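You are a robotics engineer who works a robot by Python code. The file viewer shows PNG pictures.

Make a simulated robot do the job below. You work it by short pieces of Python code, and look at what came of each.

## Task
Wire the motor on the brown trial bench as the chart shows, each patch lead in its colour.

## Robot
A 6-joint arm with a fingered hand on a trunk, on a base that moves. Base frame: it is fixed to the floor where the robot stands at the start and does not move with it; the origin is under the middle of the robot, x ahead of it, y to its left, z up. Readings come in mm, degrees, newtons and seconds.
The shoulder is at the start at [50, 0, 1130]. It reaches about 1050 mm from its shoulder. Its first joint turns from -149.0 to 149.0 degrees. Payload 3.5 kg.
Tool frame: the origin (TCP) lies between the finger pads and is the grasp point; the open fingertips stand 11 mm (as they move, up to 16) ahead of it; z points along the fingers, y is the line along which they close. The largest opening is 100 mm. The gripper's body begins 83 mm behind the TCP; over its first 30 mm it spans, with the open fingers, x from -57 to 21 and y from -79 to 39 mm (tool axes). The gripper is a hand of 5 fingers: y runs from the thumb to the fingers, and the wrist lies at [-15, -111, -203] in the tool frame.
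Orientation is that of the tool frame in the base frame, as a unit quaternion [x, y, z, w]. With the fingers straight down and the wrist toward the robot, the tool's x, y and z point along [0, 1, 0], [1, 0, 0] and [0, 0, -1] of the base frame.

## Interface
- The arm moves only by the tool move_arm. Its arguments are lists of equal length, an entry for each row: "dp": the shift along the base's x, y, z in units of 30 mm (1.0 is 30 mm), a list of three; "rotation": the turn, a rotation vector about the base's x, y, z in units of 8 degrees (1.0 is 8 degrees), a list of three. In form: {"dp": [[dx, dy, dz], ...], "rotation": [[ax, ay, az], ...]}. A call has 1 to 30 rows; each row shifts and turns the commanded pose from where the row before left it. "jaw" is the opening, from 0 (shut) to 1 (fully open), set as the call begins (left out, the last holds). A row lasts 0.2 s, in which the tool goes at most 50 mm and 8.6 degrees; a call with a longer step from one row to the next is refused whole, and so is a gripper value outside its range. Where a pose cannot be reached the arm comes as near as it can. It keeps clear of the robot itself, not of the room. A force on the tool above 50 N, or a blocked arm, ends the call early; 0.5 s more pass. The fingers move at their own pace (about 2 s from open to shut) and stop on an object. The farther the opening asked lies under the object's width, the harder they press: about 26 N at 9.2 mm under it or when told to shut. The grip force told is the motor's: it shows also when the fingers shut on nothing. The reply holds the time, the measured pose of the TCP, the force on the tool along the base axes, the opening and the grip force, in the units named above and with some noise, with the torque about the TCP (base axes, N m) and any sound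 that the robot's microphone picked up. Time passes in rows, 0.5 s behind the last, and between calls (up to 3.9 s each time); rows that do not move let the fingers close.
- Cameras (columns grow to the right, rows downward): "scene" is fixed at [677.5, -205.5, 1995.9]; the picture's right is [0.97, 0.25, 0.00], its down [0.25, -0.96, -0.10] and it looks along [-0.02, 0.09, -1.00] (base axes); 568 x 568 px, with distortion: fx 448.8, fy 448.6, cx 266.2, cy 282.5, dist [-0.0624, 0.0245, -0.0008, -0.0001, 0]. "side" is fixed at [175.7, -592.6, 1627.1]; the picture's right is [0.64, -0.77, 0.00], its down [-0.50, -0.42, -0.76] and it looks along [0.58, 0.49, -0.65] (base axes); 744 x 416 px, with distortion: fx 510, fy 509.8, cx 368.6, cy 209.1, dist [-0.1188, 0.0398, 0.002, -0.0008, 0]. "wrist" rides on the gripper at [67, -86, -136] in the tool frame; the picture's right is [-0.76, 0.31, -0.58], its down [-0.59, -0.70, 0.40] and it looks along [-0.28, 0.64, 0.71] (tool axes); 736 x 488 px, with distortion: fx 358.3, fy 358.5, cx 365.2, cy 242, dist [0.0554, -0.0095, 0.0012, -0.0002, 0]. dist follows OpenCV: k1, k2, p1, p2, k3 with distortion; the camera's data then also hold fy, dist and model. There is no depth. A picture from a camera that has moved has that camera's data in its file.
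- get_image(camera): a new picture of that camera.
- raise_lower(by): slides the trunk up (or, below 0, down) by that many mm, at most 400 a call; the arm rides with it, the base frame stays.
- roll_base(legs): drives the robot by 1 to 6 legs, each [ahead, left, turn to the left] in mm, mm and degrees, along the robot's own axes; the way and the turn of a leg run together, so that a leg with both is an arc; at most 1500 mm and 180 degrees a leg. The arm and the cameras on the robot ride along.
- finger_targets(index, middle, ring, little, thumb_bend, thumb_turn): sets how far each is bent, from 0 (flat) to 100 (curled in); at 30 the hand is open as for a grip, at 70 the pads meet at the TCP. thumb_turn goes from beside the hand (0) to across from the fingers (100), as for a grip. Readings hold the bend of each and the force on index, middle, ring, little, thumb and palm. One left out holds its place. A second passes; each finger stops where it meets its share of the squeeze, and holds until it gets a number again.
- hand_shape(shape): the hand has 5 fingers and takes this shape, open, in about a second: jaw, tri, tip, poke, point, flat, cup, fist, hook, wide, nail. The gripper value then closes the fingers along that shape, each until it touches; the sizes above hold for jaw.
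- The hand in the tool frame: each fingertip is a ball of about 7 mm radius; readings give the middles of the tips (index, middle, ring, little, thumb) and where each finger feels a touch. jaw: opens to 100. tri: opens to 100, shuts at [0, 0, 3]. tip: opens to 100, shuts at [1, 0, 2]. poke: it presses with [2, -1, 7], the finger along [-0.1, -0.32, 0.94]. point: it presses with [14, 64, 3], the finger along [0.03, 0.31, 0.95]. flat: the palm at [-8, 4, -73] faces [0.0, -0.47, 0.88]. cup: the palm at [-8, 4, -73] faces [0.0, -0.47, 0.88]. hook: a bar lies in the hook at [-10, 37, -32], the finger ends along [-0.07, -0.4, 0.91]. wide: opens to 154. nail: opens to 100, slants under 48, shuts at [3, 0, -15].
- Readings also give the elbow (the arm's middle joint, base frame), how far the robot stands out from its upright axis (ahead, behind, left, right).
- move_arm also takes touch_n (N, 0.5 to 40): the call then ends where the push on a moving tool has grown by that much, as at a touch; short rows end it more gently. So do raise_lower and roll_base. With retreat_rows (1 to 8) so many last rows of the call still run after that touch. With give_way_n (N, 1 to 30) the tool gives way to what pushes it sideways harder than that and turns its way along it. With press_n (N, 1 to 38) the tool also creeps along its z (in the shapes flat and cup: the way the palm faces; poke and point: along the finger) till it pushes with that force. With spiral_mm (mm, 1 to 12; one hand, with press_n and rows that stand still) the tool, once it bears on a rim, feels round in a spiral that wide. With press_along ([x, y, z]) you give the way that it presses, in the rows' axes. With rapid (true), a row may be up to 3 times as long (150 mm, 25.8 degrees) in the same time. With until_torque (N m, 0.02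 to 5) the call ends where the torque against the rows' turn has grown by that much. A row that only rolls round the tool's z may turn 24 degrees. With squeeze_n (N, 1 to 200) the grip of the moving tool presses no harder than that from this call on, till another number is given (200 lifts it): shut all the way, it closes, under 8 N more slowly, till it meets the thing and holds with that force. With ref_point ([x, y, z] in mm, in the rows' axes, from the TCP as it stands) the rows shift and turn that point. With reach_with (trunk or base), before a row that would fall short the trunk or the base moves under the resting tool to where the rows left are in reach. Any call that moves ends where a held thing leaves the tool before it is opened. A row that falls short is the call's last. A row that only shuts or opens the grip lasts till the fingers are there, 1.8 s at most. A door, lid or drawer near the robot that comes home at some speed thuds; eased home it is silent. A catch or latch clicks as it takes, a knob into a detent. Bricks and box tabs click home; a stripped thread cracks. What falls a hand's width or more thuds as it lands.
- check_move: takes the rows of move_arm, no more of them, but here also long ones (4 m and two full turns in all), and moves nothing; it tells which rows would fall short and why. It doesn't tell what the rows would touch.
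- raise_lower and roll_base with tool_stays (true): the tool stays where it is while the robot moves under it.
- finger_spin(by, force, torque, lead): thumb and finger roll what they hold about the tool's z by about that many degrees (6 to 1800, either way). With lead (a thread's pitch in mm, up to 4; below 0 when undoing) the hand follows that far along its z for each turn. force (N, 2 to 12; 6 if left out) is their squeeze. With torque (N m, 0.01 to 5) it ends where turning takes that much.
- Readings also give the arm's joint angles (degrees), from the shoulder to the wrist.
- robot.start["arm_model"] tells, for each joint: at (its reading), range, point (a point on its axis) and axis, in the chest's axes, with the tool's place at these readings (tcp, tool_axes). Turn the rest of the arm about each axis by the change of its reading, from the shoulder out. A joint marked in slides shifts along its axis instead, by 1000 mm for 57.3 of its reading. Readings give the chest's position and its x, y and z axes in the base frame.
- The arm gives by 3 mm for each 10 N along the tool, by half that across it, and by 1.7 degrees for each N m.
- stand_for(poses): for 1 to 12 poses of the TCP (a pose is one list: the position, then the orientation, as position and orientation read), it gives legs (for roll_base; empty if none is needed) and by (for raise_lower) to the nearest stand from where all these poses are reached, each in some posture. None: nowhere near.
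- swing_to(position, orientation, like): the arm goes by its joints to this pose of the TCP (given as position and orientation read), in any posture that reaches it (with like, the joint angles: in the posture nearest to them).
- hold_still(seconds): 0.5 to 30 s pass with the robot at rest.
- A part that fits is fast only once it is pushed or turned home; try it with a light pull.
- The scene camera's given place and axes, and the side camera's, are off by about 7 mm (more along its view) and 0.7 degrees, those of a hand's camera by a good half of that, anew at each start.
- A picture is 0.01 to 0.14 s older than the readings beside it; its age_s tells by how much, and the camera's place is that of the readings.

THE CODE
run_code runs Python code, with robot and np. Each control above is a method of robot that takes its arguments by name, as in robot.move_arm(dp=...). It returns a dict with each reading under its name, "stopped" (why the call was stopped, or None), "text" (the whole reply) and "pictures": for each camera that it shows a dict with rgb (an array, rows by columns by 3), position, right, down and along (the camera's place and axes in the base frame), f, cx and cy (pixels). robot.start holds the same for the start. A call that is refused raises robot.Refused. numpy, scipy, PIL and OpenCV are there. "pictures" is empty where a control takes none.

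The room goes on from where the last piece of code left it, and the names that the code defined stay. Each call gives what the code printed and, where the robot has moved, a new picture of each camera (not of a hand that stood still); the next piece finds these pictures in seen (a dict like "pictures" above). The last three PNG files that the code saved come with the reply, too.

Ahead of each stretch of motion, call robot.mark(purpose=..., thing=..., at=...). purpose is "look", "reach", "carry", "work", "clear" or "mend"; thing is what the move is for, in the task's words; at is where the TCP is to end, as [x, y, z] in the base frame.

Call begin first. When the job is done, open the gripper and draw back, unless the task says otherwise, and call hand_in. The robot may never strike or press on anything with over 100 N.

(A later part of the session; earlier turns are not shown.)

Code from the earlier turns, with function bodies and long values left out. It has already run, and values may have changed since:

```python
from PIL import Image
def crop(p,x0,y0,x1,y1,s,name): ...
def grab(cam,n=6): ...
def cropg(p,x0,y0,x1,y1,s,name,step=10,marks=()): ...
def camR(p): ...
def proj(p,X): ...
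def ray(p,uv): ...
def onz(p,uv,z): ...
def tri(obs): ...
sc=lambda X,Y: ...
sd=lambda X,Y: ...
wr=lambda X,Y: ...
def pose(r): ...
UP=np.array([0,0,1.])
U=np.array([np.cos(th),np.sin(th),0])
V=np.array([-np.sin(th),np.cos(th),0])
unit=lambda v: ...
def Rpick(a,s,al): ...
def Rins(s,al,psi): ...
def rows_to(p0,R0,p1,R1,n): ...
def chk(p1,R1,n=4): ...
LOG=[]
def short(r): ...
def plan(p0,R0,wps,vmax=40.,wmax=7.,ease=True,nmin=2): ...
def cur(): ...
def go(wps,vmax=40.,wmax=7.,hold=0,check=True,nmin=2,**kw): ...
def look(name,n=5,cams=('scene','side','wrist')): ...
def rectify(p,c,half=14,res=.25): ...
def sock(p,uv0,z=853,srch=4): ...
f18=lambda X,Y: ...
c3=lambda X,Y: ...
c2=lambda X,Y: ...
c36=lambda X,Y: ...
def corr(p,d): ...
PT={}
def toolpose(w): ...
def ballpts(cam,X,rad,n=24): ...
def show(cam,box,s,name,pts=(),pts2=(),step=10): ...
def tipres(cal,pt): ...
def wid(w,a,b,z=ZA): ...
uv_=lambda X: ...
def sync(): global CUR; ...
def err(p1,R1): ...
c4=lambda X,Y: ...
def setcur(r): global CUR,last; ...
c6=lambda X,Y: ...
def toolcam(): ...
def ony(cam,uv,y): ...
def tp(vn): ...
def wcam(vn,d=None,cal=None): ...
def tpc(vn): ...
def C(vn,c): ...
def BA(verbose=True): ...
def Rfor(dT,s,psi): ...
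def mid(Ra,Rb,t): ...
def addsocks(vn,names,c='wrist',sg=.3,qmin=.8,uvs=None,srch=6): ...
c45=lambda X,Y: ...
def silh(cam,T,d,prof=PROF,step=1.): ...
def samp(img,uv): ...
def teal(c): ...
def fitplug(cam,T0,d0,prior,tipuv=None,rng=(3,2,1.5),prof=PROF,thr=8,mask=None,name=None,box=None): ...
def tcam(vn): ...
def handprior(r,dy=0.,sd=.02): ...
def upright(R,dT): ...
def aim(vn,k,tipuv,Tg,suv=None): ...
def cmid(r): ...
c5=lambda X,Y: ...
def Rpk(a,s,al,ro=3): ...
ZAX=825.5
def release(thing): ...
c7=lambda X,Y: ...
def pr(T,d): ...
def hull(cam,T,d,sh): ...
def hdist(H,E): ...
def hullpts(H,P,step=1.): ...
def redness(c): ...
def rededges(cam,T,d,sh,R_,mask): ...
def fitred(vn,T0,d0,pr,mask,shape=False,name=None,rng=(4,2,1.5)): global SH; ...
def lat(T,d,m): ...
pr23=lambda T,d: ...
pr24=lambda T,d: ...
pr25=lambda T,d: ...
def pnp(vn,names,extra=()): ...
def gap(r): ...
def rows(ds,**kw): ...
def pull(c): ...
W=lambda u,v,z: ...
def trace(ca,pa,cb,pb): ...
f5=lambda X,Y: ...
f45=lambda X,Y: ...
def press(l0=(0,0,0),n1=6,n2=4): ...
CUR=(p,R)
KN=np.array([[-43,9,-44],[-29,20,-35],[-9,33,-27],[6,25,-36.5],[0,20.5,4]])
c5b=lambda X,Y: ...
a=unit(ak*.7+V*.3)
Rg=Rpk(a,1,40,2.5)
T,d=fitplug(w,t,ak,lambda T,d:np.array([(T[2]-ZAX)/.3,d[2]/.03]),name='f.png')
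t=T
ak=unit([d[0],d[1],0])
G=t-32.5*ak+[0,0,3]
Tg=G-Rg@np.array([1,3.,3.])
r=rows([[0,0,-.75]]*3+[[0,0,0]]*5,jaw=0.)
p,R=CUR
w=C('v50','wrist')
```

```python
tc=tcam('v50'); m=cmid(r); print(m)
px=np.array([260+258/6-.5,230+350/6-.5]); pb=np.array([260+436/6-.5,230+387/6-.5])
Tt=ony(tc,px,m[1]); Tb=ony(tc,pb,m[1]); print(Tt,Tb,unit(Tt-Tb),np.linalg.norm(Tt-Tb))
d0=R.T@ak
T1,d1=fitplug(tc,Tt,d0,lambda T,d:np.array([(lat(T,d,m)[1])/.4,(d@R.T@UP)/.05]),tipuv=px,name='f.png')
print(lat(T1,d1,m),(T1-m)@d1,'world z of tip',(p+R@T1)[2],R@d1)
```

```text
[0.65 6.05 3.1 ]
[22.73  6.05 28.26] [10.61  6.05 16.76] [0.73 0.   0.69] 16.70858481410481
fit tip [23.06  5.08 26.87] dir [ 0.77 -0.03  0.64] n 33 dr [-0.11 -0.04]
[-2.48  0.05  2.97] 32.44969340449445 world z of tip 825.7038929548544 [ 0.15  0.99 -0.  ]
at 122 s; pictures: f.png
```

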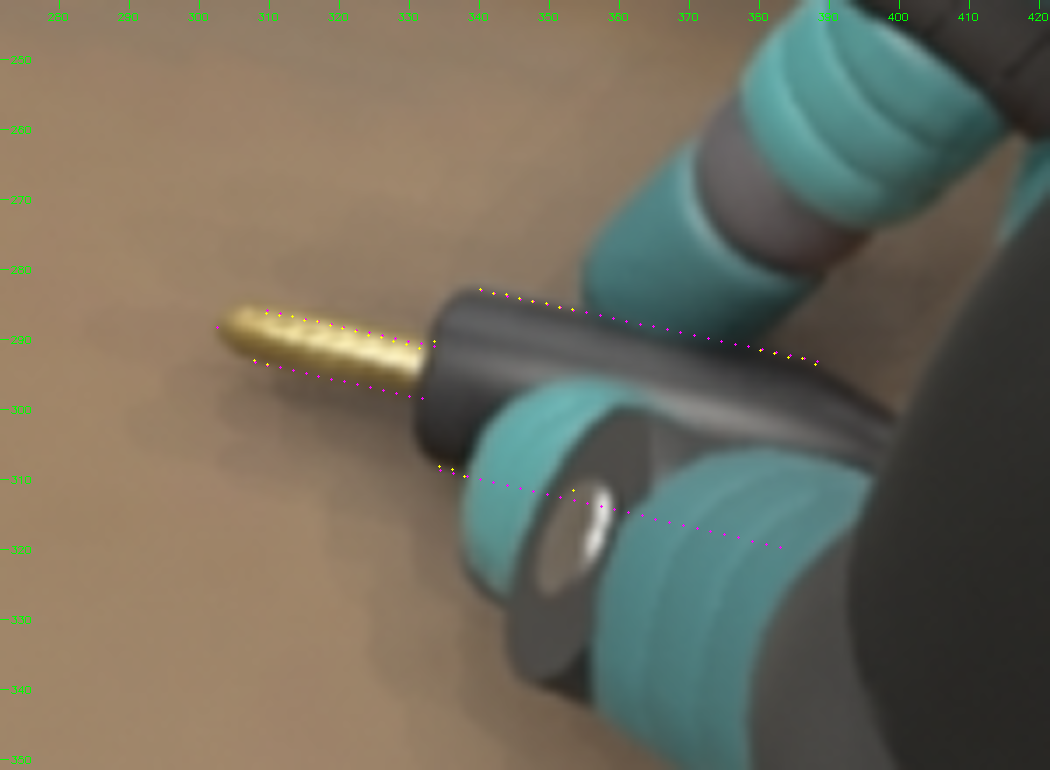

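```python
for i,r_ in enumerate(LOG):
    if r_['finger forces'][0]>5 and r_['finger forces'][4]>3: print(i,r_['clock'],'w',r_['gripper_width'],'ff',r_['finger forces'][0],r_['finger forces'][4],'grip',r_['finger_force'],'bend',r_['bend'][0],r_['bend'][4],r_['bend'][5],'Fz',r_['ft_force'][2])
```

```text
6 11.2 w 6.4 ff 8.6 8.9 grip 5.4 bend 66.0 70.0 100.0 Fz 3.0
7 11.2 w 6.4 ff 8.6 8.9 grip 5.4 bend 66.0 70.0 100.0 Fz 3.0
9 13.8 w 21.1 ff 10.9 10.5 grip 11.4 bend 68.0 66.0 100.0 Fz 2.9
13 19.8 w 11.3 ff 20.2 3.7 grip 25.8 bend 61.0 71.0 100.0 Fz 16.4
14 21.6 w 10.3 ff 8.9 8.9 grip 11.7 bend 62.0 70.0 100.0 Fz -0.1
15 25.5 w 9.9 ff 8.4 8.5 grip 11.5 bend 63.0 70.0 100.0 Fz -0.3
16 26.7 w 9.8 ff 9.4 10.0 grip 11.7 bend 65.0 70.0 100.0 Fz 0.0
17 29.3 w 3.3 ff 14.2 14.2 grip 18.3 bend 65.0 70.0 100.0 Fz -0.7
18 31.3 w 0.2 ff 10.1 11.4 grip 5.1 bend 69.0 70.0 100.0 Fz 8.4
21 36.2 w 13.2 ff 10.2 11.6 grip 14.3 bend 65.0 68.0 100.0 Fz 2.6
22 38.0 w 7.8 ff 24.6 23.0 grip 26.2 bend 65.0 69.0 100.0 Fz 13.8
23 39.8 w 7.0 ff 22.8 23.8 grip 25.9 bend 65.0 69.0 100.0 Fz 16.7
24 41.1 w 7.9 ff 24.1 25.3 grip 25.9 bend 65.0 69.0 100.0 Fz 6.9
25 42.2 w 7.9 ff 23.0 25.4 grip 26.1 bend 66.0 69.0 100.0 Fz -0.9
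26 43.3 w 7.9 ff 22.5 25.1 grip 26.0 bend 66.0 69.0 100.0 Fz -3.6
30 53.0 w 5.8 ff 26.1 23.1 grip 26.1 bend 65.0 70.0 100.0 Fz 5.8
31 57.1 w 8.3 ff 10.2 10.6 grip 11.7 bend 65.0 70.0 100.0 Fz 0.7
32 58.4 w 8.3 ff 10.5 10.7 grip 11.5 bend 65.0 70.0 100.0 Fz -0.8
33 60.8 w 6.1 ff 18.5 19.0 grip 19.4 bend 65.0 70.0 100.0 Fz 0.3
34 62.3 w 5.4 ff 26.8 26.3 grip 25.8 bend 65.0 70.0 100.0 Fz 10.8
35 63.4 w 5.4 ff 27.3 26.3 grip 26.1 bend 65.0 70.0 100.0 Fz 15.8
36 65.0 w 13.0 ff 14.0 13.8 grip 13.2 bend 65.0 70.0 100.0 Fz -1.1
37 65.9 w 5.3 ff 13.2 11.8 grip 11.6 bend 65.0 70.0 100.0 Fz 0.5
38 66.9 w 5.2 ff 20.8 20.8 grip 26.1 bend 65.0 70.0 100.0 Fz -7.3
42 77.9 w 8.5 ff 27.0 22.8 grip 25.6 bend 65.0 69.0 100.0 Fz 5.3
43 81.4 w 5.5 ff 14.2 14.8 grip 12.1 bend 65.0 69.0 100.0 Fz 0.1
44 85.4 w 9.6 ff 9.5 10.0 grip 12.2 bend 66.0 69.0 100.0 Fz 0.3
45 86.6 w 9.8 ff 9.4 10.0 grip 11.7 bend 66.0 69.0 100.0 Fz -0.3
46 88.9 w 9.0 ff 13.2 14.1 grip 16.6 bend 67.0 69.0 100.0 Fz 0.0
47 90.7 w 4.8 ff 21.4 21.8 grip 25.9 bend 67.0 70.0 100.0 Fz 9.8
51 96.5 w 10.4 ff 10.4 12.2 grip 12.3 bend 65.0 69.0 100.0 Fz 0.7
52 97.6 w 9.4 ff 21.1 21.9 grip 25.7 bend 66.0 69.0 100.0 Fz -5.7
58 111.4 w 8.0 ff 9.7 9.8 grip 10.8 bend 64.0 68.0 100.0 Fz 3.6
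62 122.3 w 10.5 ff 26.3 22.2 grip 26.1 bend 62.0 72.0 100.0 Fz 6.7
at 122 s; pictures: none, as the robot has not moved
```

```python
robot.mark(purpose='carry',thing='black lead, second plug to SUPPLY N',at=[905,258,916])
p,R=CUR; u0,v0=uv_(p)[:2]
r=go([(W(u0-1,v0+6,p[2]+12),R),(W(u0-3,v0+65,p[2]+28),R)],vmax=12,hold=3)
print(gap(r))
look('v51')
tc=tcam('v51'); show(tc,(260,230,440,370),6,'c.png',[proj(tc,T1)])
s=C('v51','scene'); d=C('v51','side')
a_=cropg(s,220,250,380,400,5,None,20); b_=cropg(d,330,200,490,350,5,None,20)
Image.fromarray(np.hstack([a_,b_])).save('s.png')
```

```text
t 123.7 pos [752.0, 52.5, 847.2] F [-0.4, 0.2, 0.1] M [-0.02, 0.0, -0.02] w 2.3 grip 0.0 ff [0.0, 0.0, 0.0, 0.1, 0.0, 0.0] stop stopped in row 5: the held thing left the tool; the commanded pose is now the measured one
  tips [1.5, 12.7, 2.5] [1.8, -5.8, 4.5] J [6.7, 77.1, 0.0, 6.4, 43.9, -42.8, -5.3] trunk [-625.0, 85.0]
   ["joints allow a turn about the tool's z of: [150.0, -150.0]", 'stopped in row 5: the held thing left the tool; the commanded pose is now the measured one']
18.5
at 124 s; pictures: scene, wrist, side, c.png, s.png
```

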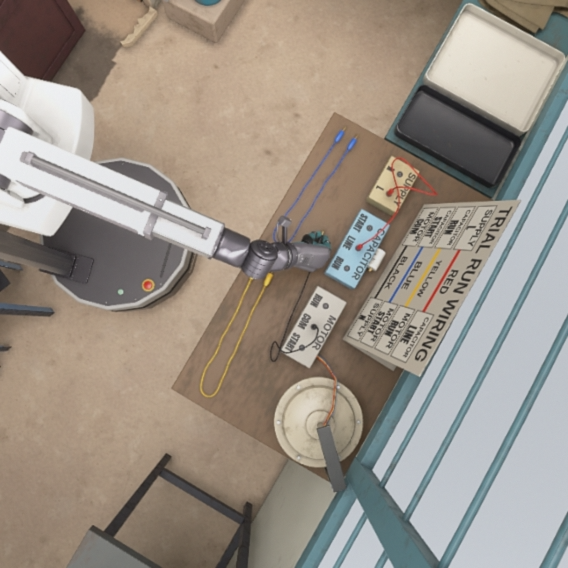

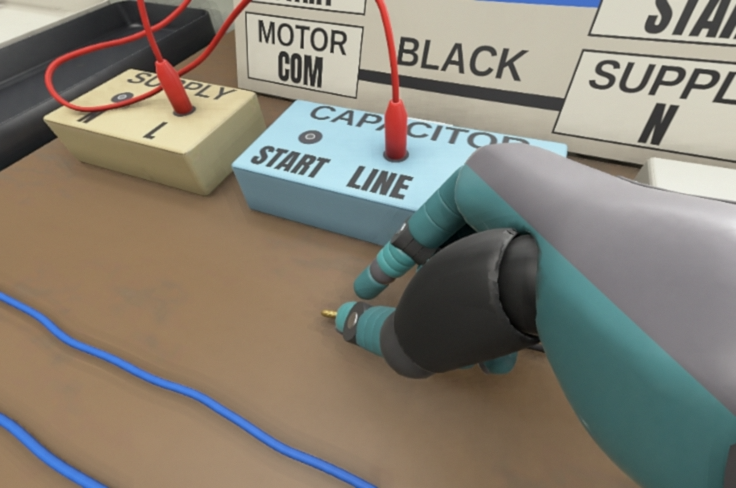

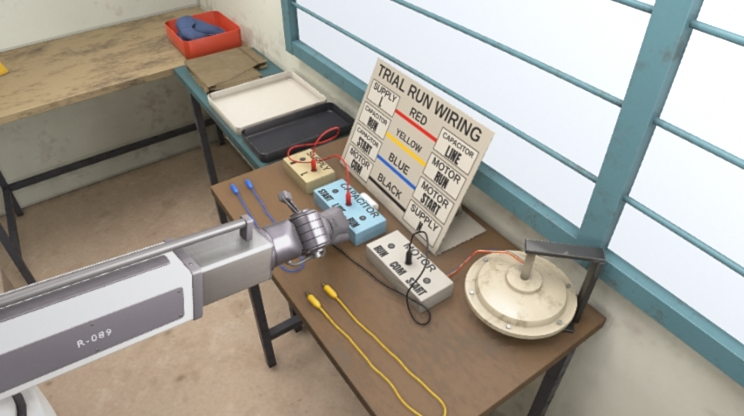

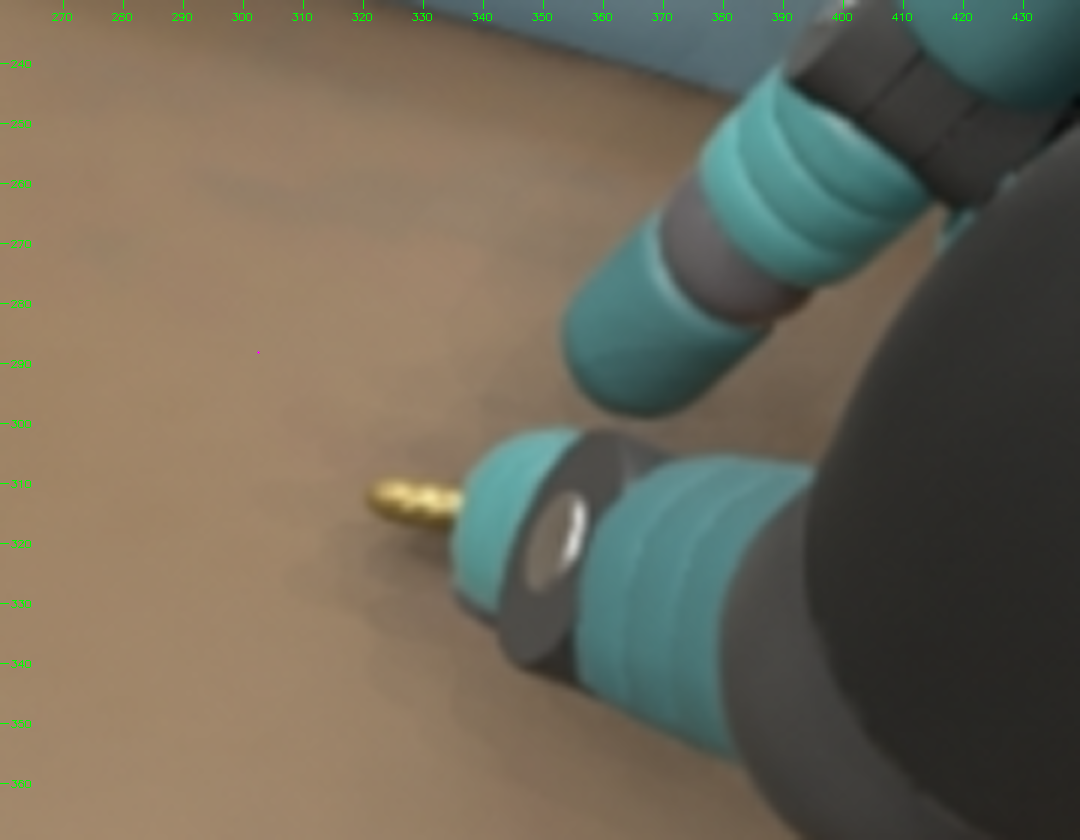

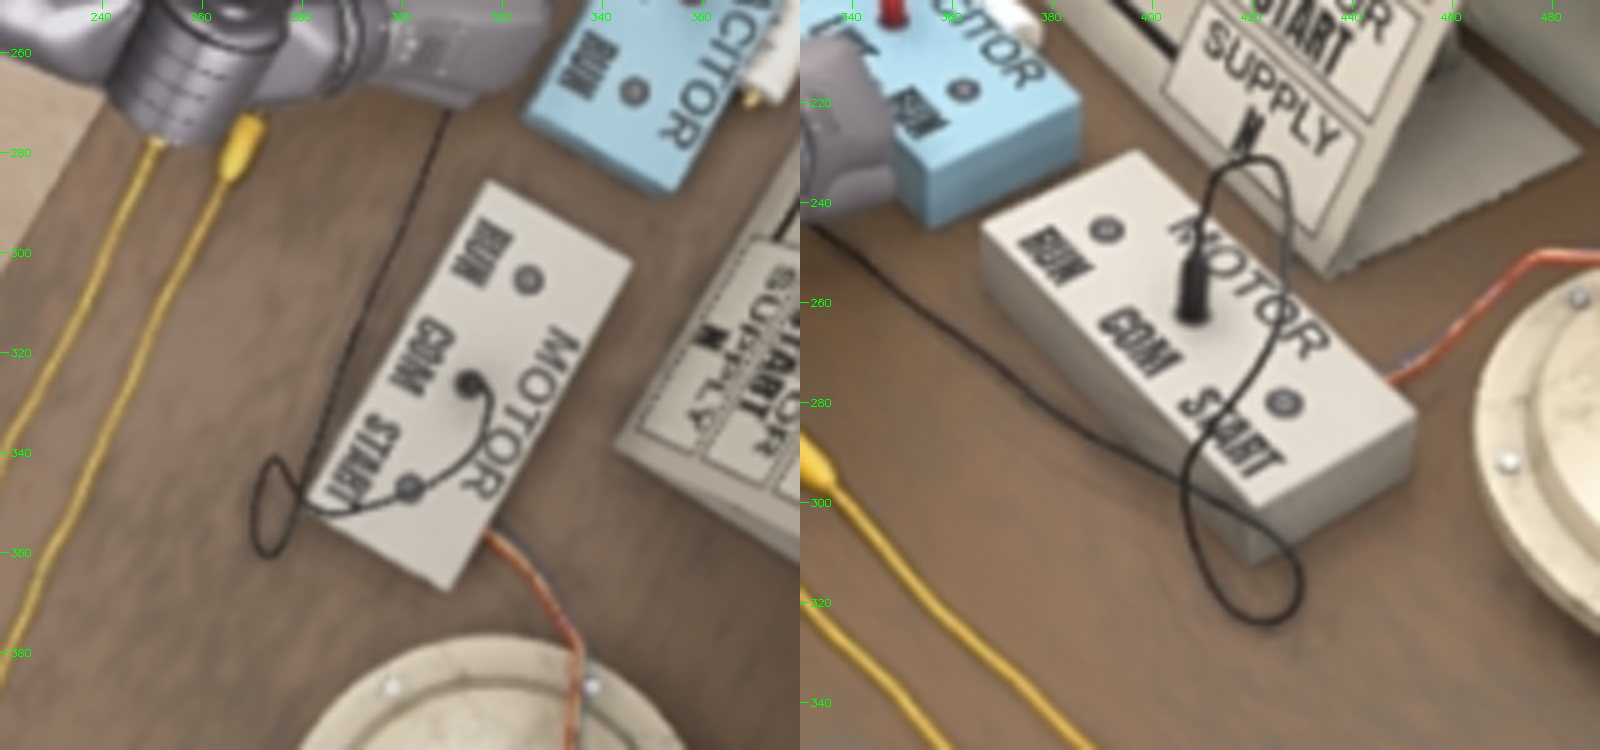

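```python
w=C('v51','wrist'); t=onz(w,np.array([260+367/6-.5,230+494/6-.5]),ZAX); print(t,uv_(t))
Rg=Rpk(ak,1,28,1.5); G=t-32.5*ak+[0,0,2]; Tg=G-Rg@np.array([2.5,2,-8.]); print(Tg)
robot.mark(purpose='mend',thing='black lead, second plug',at=list(Tg))
H=Tg+np.array([0,0,0.]); H[2]=874
r=go([(H-3*U,Rg)],vmax=10,wmax=4)
r=robot.hand_shape(shape='nail'); setcur(r); short(r); print(r['fingertips'],r['bend'])
look('v52')
w=C('v52','wrist'); Image.fromarray(w['rgb']).resize((1472,976),Image.BICUBIC).save('w.png')
T,d=fitplug(w,t,ak,lambda T,d:np.array([(T[2]-ZAX)/.3,d[2]/.03]),name='f.png')
```

```text
[758.46  77.76 825.5 ] [710.58 276.38]
[751.77  47.45 819.32]
t 125.2 pos [747.9, 47.9, 874.0] F [0.3, 0.7, 0.2] M [0.01, 0.04, 0.0] w 0.0 grip 26.0 ff [0.0, 0.1, 0.1, 0.1, 0.0, 0.1] stop None
  tips [2.7, 4.7, 1.0] [0.7, -5.6, 4.4] J [4.4, 82.0, 0.0, 6.1, 27.9, -45.5, 0.9] trunk [-625.0, 85.0]
   ["joints allow a turn about the tool's z of: [140.0, -140.0]"]
t 126.2 pos [747.9, 47.9, 873.9] F [0.1, -0.3, 0.5] M [0.0, -0.01, -0.01] w 97.3 grip 0.1 ff [0.0, 0.0, 0.0, 0.1, 0.1, 0.0] stop None
  tips [0.4, 53.1, 0.0] [0.3, -50.8, 5.0] J [4.4, 82.0, 0.0, 6.1, 27.9, -45.5, 0.9] trunk [-625.0, 85.0]
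[[0.4, 53.1, 0.0], [-8.7, -11.8, -36.1], [-23.2, -16.8, -42.5], [-33.3, -16.4, -51.1], [0.3, -50.8, 5.0]] [32.0, 93.0, 94.0, 98.0, 43.0, 99.0]
fit tip [757.27  78.05 825.49] dir [0.08 1.   0.  ] n 59 dr [-0.19 -0.08]
at 126 s; pictures: scene, wrist, side, w.png, f.png
```

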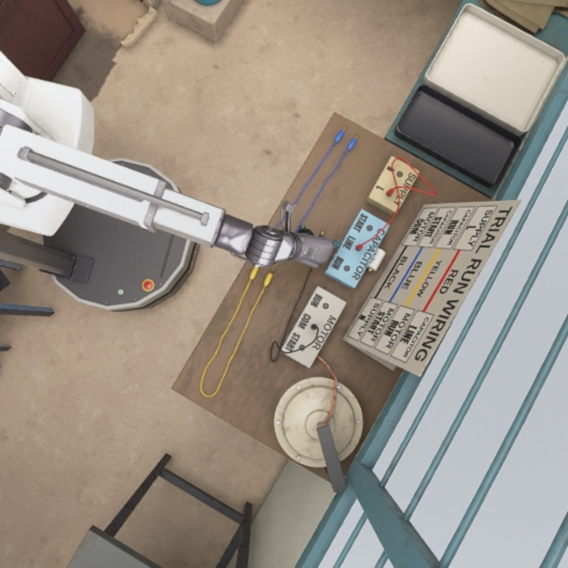

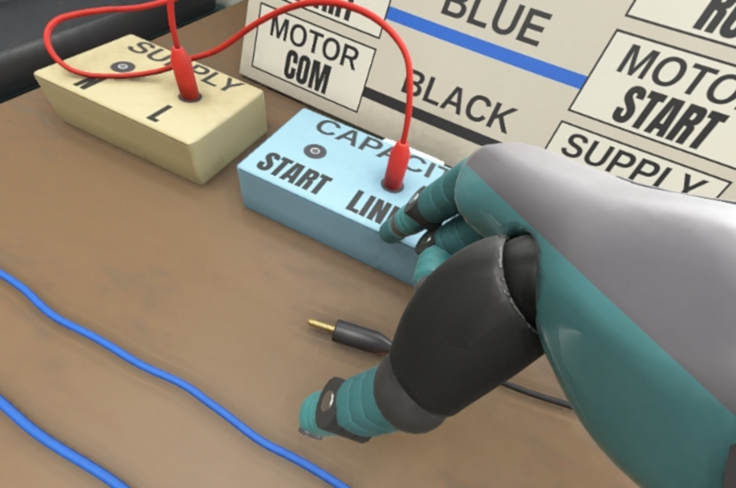

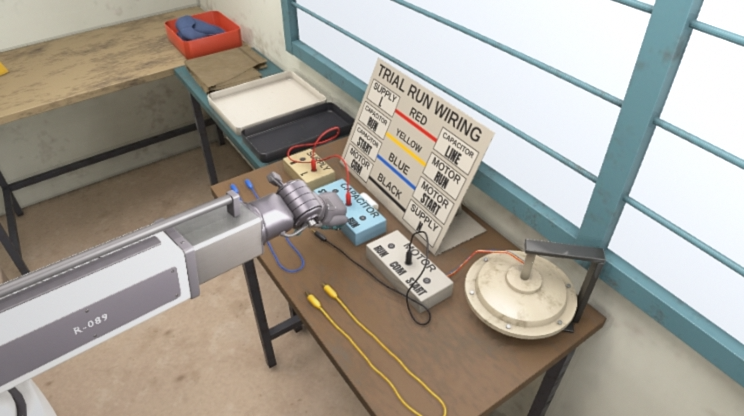

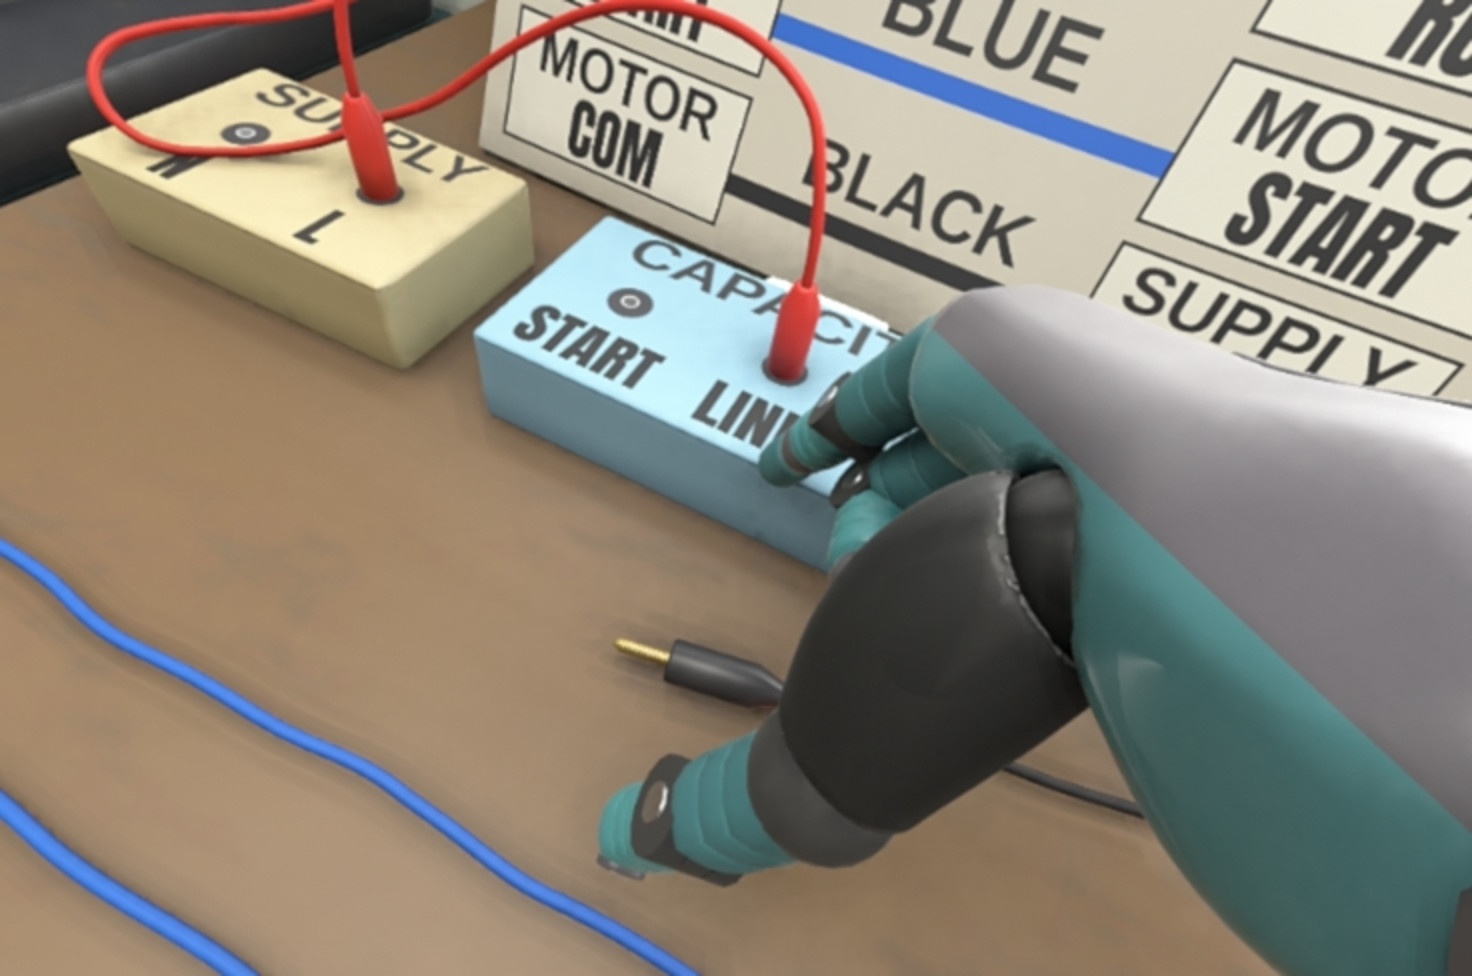

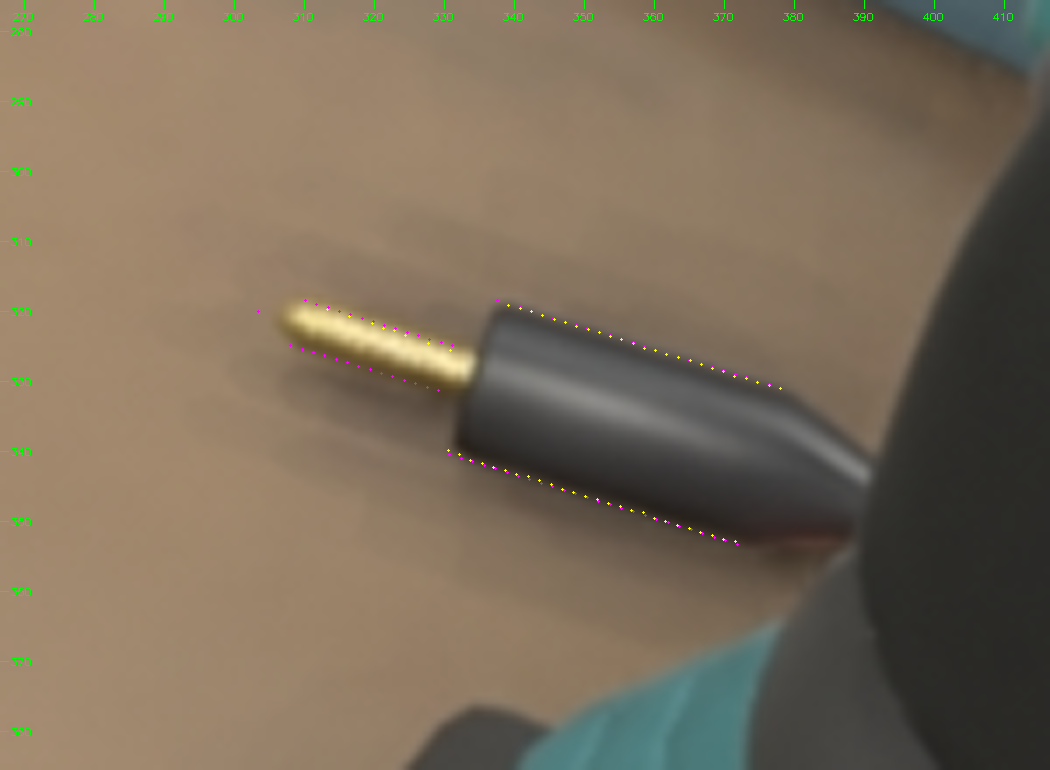

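```python
T,d=fitplug(w,t,ak,lambda T,d:np.array([(T[2]-ZAX)/.3,d[2]/.03]),tipuv=np.array([306.5,320.7]))
t=T; ak=unit([d[0],d[1],0])
a=unit(ak*.7+V*.3)
Rg=Rpk(a,1,28,0); G=t-32.5*ak+[0,0,2]; Tg=G-Rg@np.array([2.5,1,-8.]); print(Tg)
H=Tg.copy(); H[2]=848
r=go([(CUR[0]+[0.5,-0.3,-3],mid(CUR[1],Rg,.5)),(H,Rg)],vmax=3.2,wmax=.8,hold=2,jaw=0.25)
print(r['fingertips'],r['bend'])
look('v53')
w=C('v53','wrist'); show(w,(260,200,460,370),6,'c.png',[proj(w,t)]+[proj(w,CUR[0]+CUR[1]@np.array(k)) for k in r['fingertips']])
```

```text
fit tip [757.05  76.14 825.49] dir [0.08 1.   0.01] n 65 dr [-0.22 -0.08]
[753.64  45.42 819.25]
t 128.9 pos [754.4, 47.4, 847.8] F [0.1, 1.0, -0.3] M [0.0, 0.0, 0.01] w 25.3 grip 0.0 ff [0.0, 0.1, 0.0, 0.0, 0.0, 0.0] stop None
  tips [3.1, 19.0, -13.3] [2.4, -20.5, -16.1] J [4.4, 79.2, 0.0, 6.4, 30.1, -41.9, -2.9] trunk [-625.0, 85.0]
   ['mean force: [0.31, 0.19, 0.18]', "joints allow a turn about the tool's z of: [150.0, -150.0]"]
[[3.1, 19.0, -13.3], [-9.1, -12.1, -32.3], [-23.1, -17.5, -40.5], [-33.8, -16.2, -49.3], [2.4, -20.5, -16.1]] [71.0, 91.0, 94.0, 96.0, 48.0, 100.0]
at 129 s; pictures: scene, wrist, side, c.png
```

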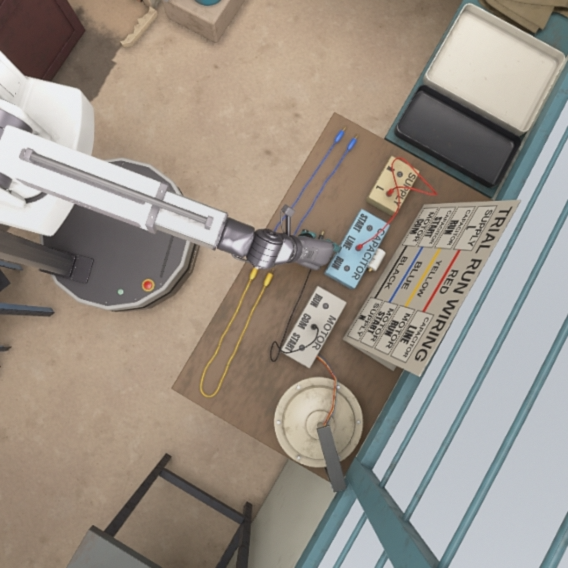

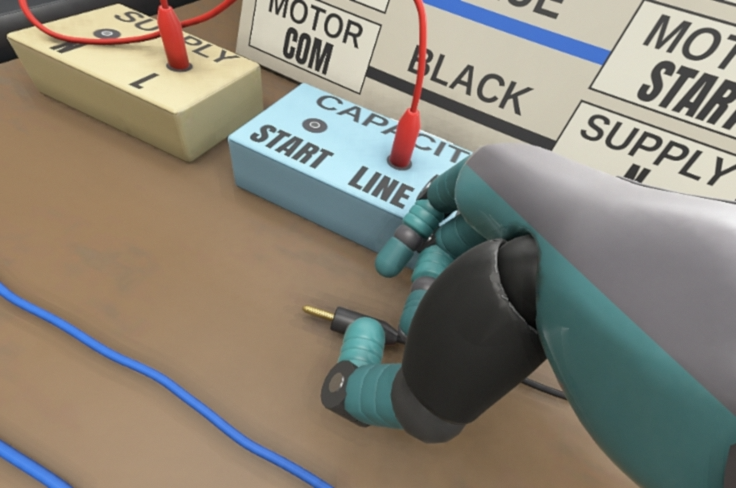

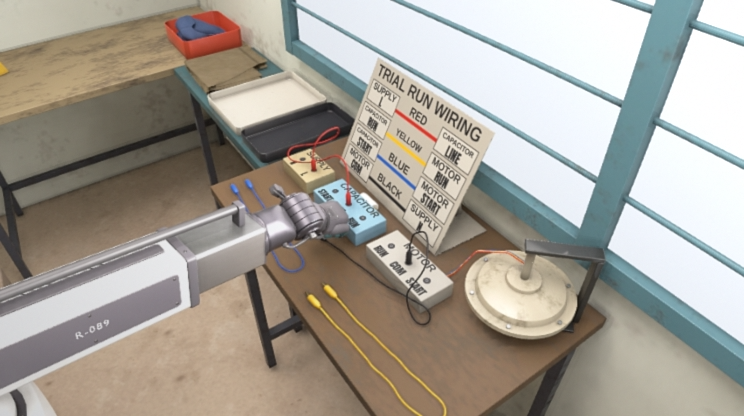

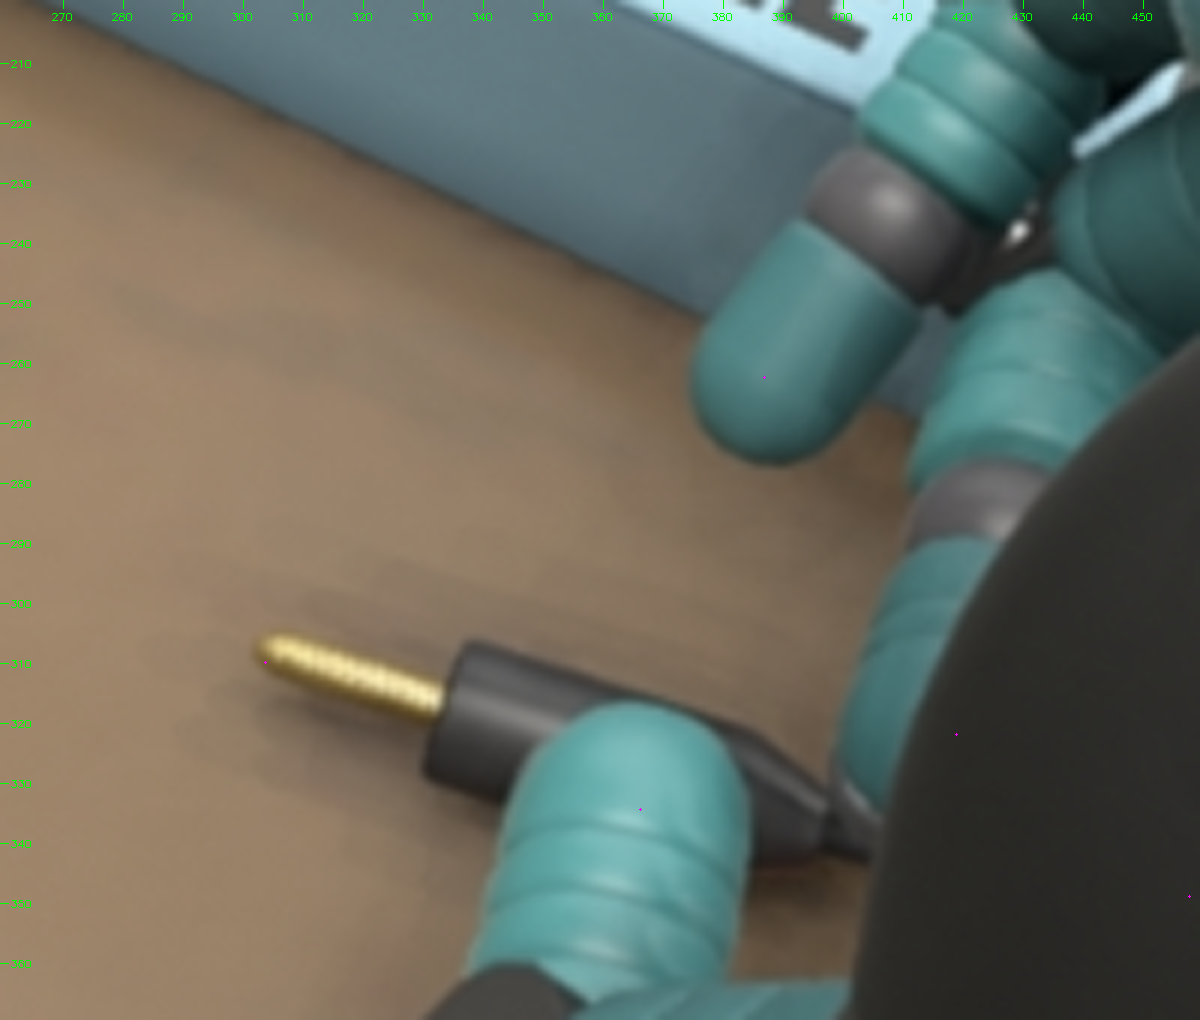

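```python
for i in (2,54,58,60,61,62,63,64,65,66):
    if i<len(LOG): print(i,LOG[i]['shape'],LOG[i]['gripper_width'],LOG[i]['bend'],LOG[i]['fingertips'])
tc=tcam('v53')
def onx(cam,uv,x):
    d=ray(cam,np.array(uv,float)); return cam['position']+d*(x-cam['position'][0])/d[0]
print('mid DIP',onx(tc,(426,284),-9.5),'mid phal',onx(tc,(430,258),-9.5),'idx DIP',onx(tc,(407,237),3.5),'thumb IP',onx(tc,(345,385),2.5))
cropg(tc,300,170,540,450,4,'c.png',10)
d=C('v53','side'); cropg(d,260,180,380,280,10,'d.png',10)
```

```text
2 tip 31.7 [58.0, 91.0, 93.0, 96.0, 58.0, 100.0] [[-0.7, 21.8, 4.5], [-8.6, -10.5, -31.8], [-24.2, -16.5, -41.7], [-34.2, -14.9, -47.7], [-0.2, -23.3, 3.1]]
54 tip 31.5 [58.0, 91.0, 94.0, 96.0, 57.0, 100.0] [[-0.1, 21.0, 4.0], [-8.8, -12.7, -31.7], [-24.5, -16.3, -41.4], [-32.7, -16.3, -49.0], [0.3, -22.2, 2.0]]
58 tip 8.0 [64.0, 98.0, 100.0, 100.0, 68.0, 100.0] [[1.0, 13.6, 3.3], [-7.8, -15.6, -42.7], [-23.4, -20.6, -52.4], [-31.7, -17.9, -61.6], [1.0, -7.7, 1.3]]
60 tip 23.8 [58.0, 91.0, 93.0, 96.0, 60.0, 100.0] [[0.0, 19.6, 4.5], [-7.4, -11.9, -32.0], [-23.4, -17.2, -39.3], [-32.5, -16.3, -49.7], [0.0, -19.7, 2.9]]
61 tip 23.7 [58.0, 91.0, 93.0, 96.0, 60.0, 100.0] [[0.0, 19.6, 4.5], [-7.4, -11.9, -32.0], [-23.4, -17.2, -39.3], [-32.5, -16.3, -49.7], [0.0, -19.7, 2.9]]
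62 tip 10.5 [62.0, 94.0, 100.0, 100.0, 72.0, 100.0] [[0.8, 16.2, 3.2], [-8.1, -12.5, -38.2], [-23.3, -19.9, -52.7], [-31.3, -16.6, -60.4], [2.0, -4.6, 1.6]]
63 tip 2.3 [65.0, 94.0, 94.0, 96.0, 70.0, 100.0] [[1.5, 12.7, 2.5], [-8.1, -12.5, -38.2], [-24.4, -16.9, -41.2], [-32.7, -15.8, -49.6], [1.8, -5.8, 4.5]]
64 tip 0.0 [71.0, 96.0, 99.0, 100.0, 70.0, 100.0] [[2.7, 4.7, 1.0], [-7.8, -12.3, -41.0], [-24.8, -19.2, -50.2], [-31.0, -17.1, -59.4], [0.7, -5.6, 4.4]]
65 nail 97.3 [32.0, 93.0, 94.0, 98.0, 43.0, 99.0] [[0.4, 53.1, 0.0], [-8.7, -11.8, -36.1], [-23.2, -16.8, -42.5], [-33.3, -16.4, -51.1], [0.3, -50.8, 5.0]]
66 nail 25.3 [71.0, 91.0, 94.0, 96.0, 48.0, 100.0] [[3.1, 19.0, -13.3], [-9.1, -12.1, -32.3], [-23.1, -17.5, -40.5], [-33.8, -16.2, -49.3], [2.4, -20.5, -16.1]]
mid DIP [ -9.5    7.92 -30.33] mid phal [ -9.5   24.13 -28.46] idx DIP [  3.5   29.27 -24.76] thumb IP [  2.5  -41.04 -13.6 ]
at 129 s; pictures: c.png, d.png
```

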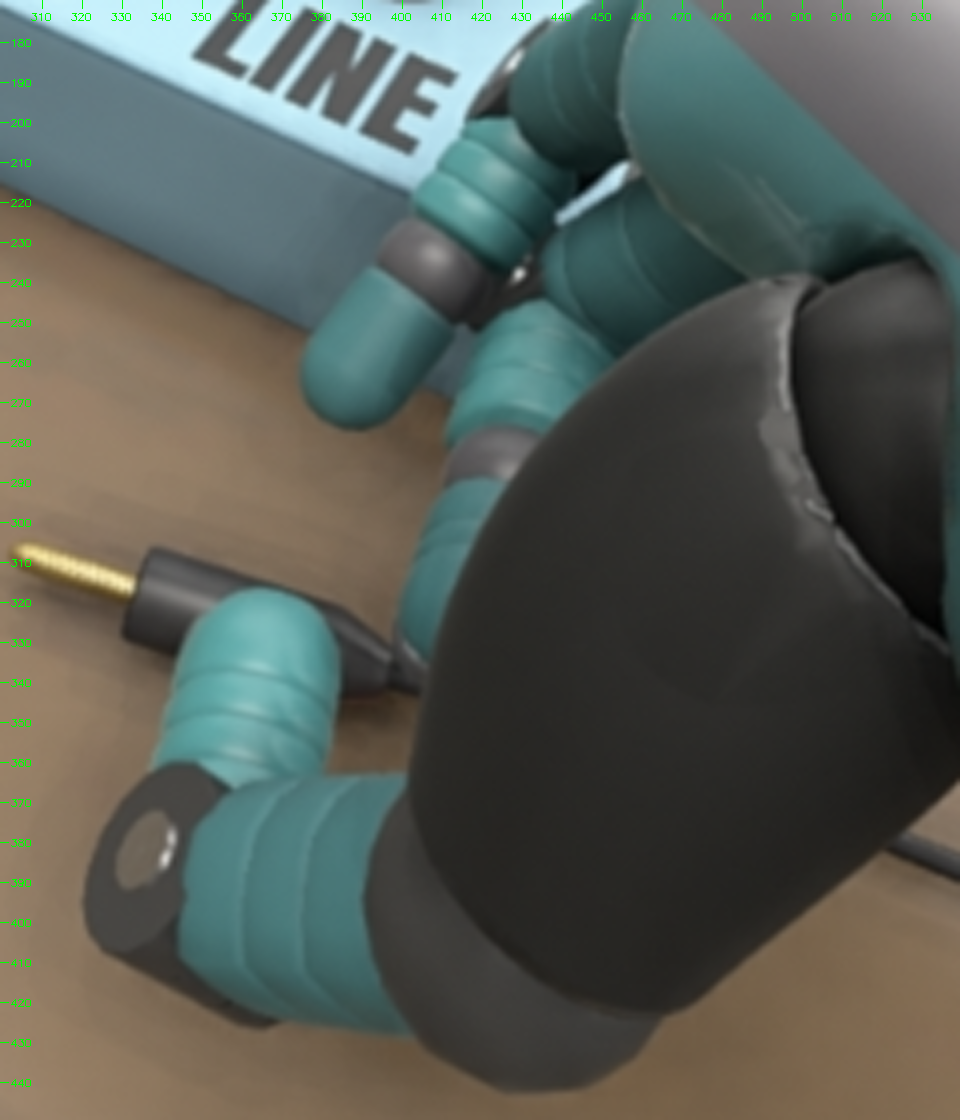

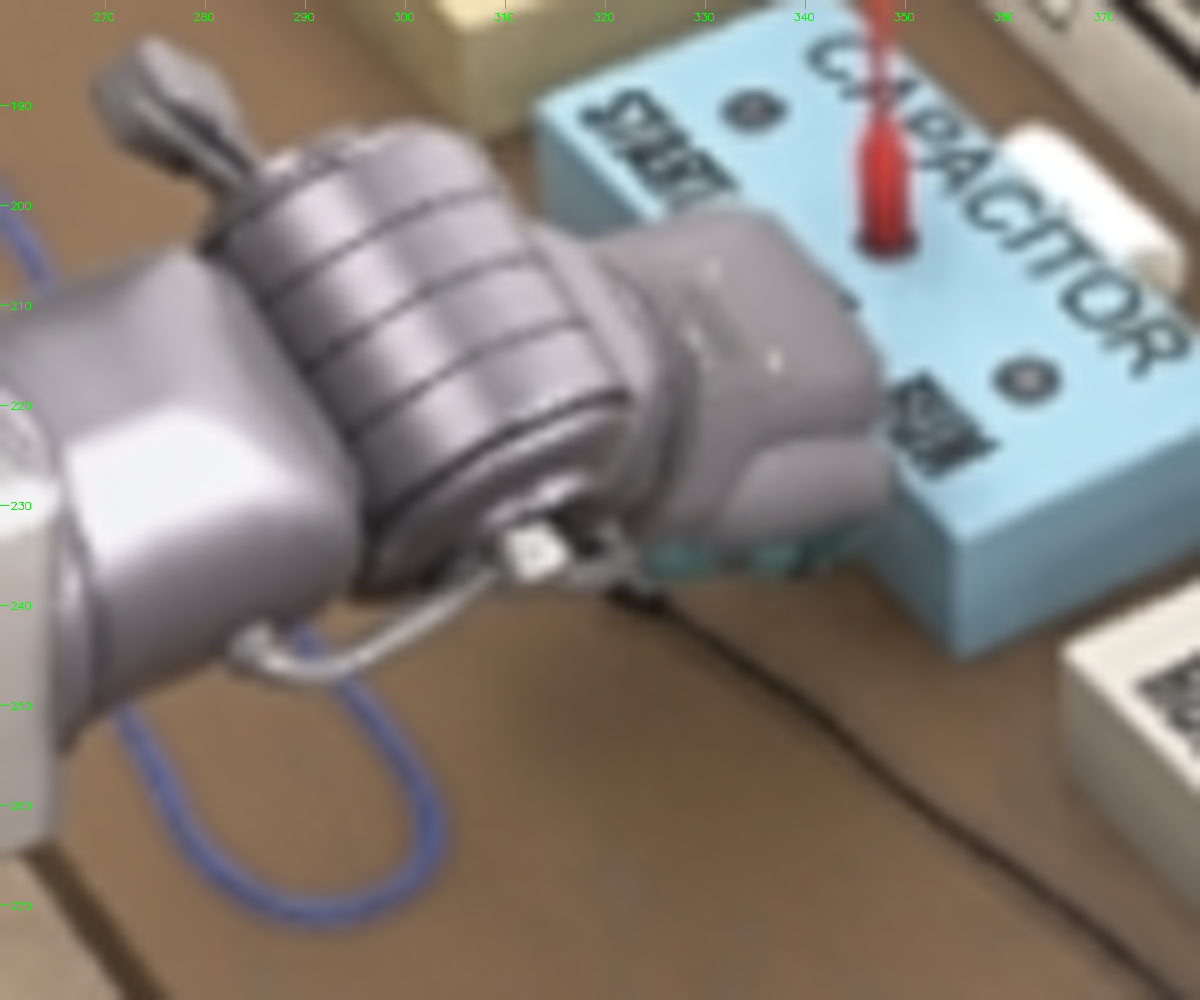

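```python
w=C('v53','wrist')
T,d=fitplug(w,t,ak,lambda T,d:np.array([(T[2]-ZAX)/.3,d[2]/.03]),tipuv=np.array([260+252/6-.5,200+648/6-.5]))
t=T; ak=unit([d[0],d[1],0])
print('idx PIP',onx(tc,(436,188),5),onx(tc,(436,188),8))
NP=np.array([2.8,-0.5,-14.7])
a=unit(ak*.7+V*.3)
Rg=Rpk(a,1,23,0); G=t-34*ak+[0,0,1.5]; Tg=G-Rg@NP; print(Tg,Tg-CUR[0])
for k in list(KN[:3])+[onx(tc,(436,188),6),[-9.5,8,-30],[2.5,-41,-14]]:
    X=Tg+Rg@np.array(k); print(np.round(k),np.round(uv_(X)[:2],1),round(X[2]-819,1))
```

```text
fit tip [758.17  77.65 825.49] dir [0.08 1.   0.  ] n 40 dr [-0.28 -0.08]
idx PIP [  5.    53.67 -39.09] [  8.    46.73 -43.74]
[756.32  46.83 812.37] [  2.02  -0.37 -35.61]
[-43.   9. -44.] [733.1 190.9] 17.1
[-29.  20. -35.] [741.8 208.6] 14.3
[ -9.  33. -27.] [751.9 231.6] 14.7
[  6.  51. -41.] [769.  242.4] 33.1
[-10.   8. -30.] [727.3 226.7] 17.3
[  2. -41. -14.] [676.5 237.5] 7.2
at 129 s; pictures: none, as the robot has not moved
```

```python
w=C('v53','wrist')
show(w,(210,70,480,270),5,'c.png',[proj(w,W(u,v,z)) for u in (767,) for v in range(230,370,5) for z in (819,859.5)],[proj(w,PT['CS']),proj(w,PT['CL'])])
for px in [(229,138),(300,171),(402,217)]: print(uv_(onz(w,np.array(px,float),859.5)))
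for px in [(265,200),(376,252),(412,269)]: print(uv_(onz(w,np.array(px,float),819)))
show(tc,(380,140,490,260),9,'d.png',[proj(tc,np.array([8,46.7,-43.7])+8.5*np.array([np.cos(q)*.76+np.sin(q)*.59,-np.cos(q)*.31+np.sin(q)*.7,np.cos(q)*.58-np.sin(q)*.4])) for q in np.arange(0,6.3,.2)])
```

```text
[767.8  361.66]
[767.44 313.57]
[767.75 249.84]
[769.67 341.13]
[770.42 258.54]
[770.57 233.53]
at 129 s; pictures: c.png, d.png
```

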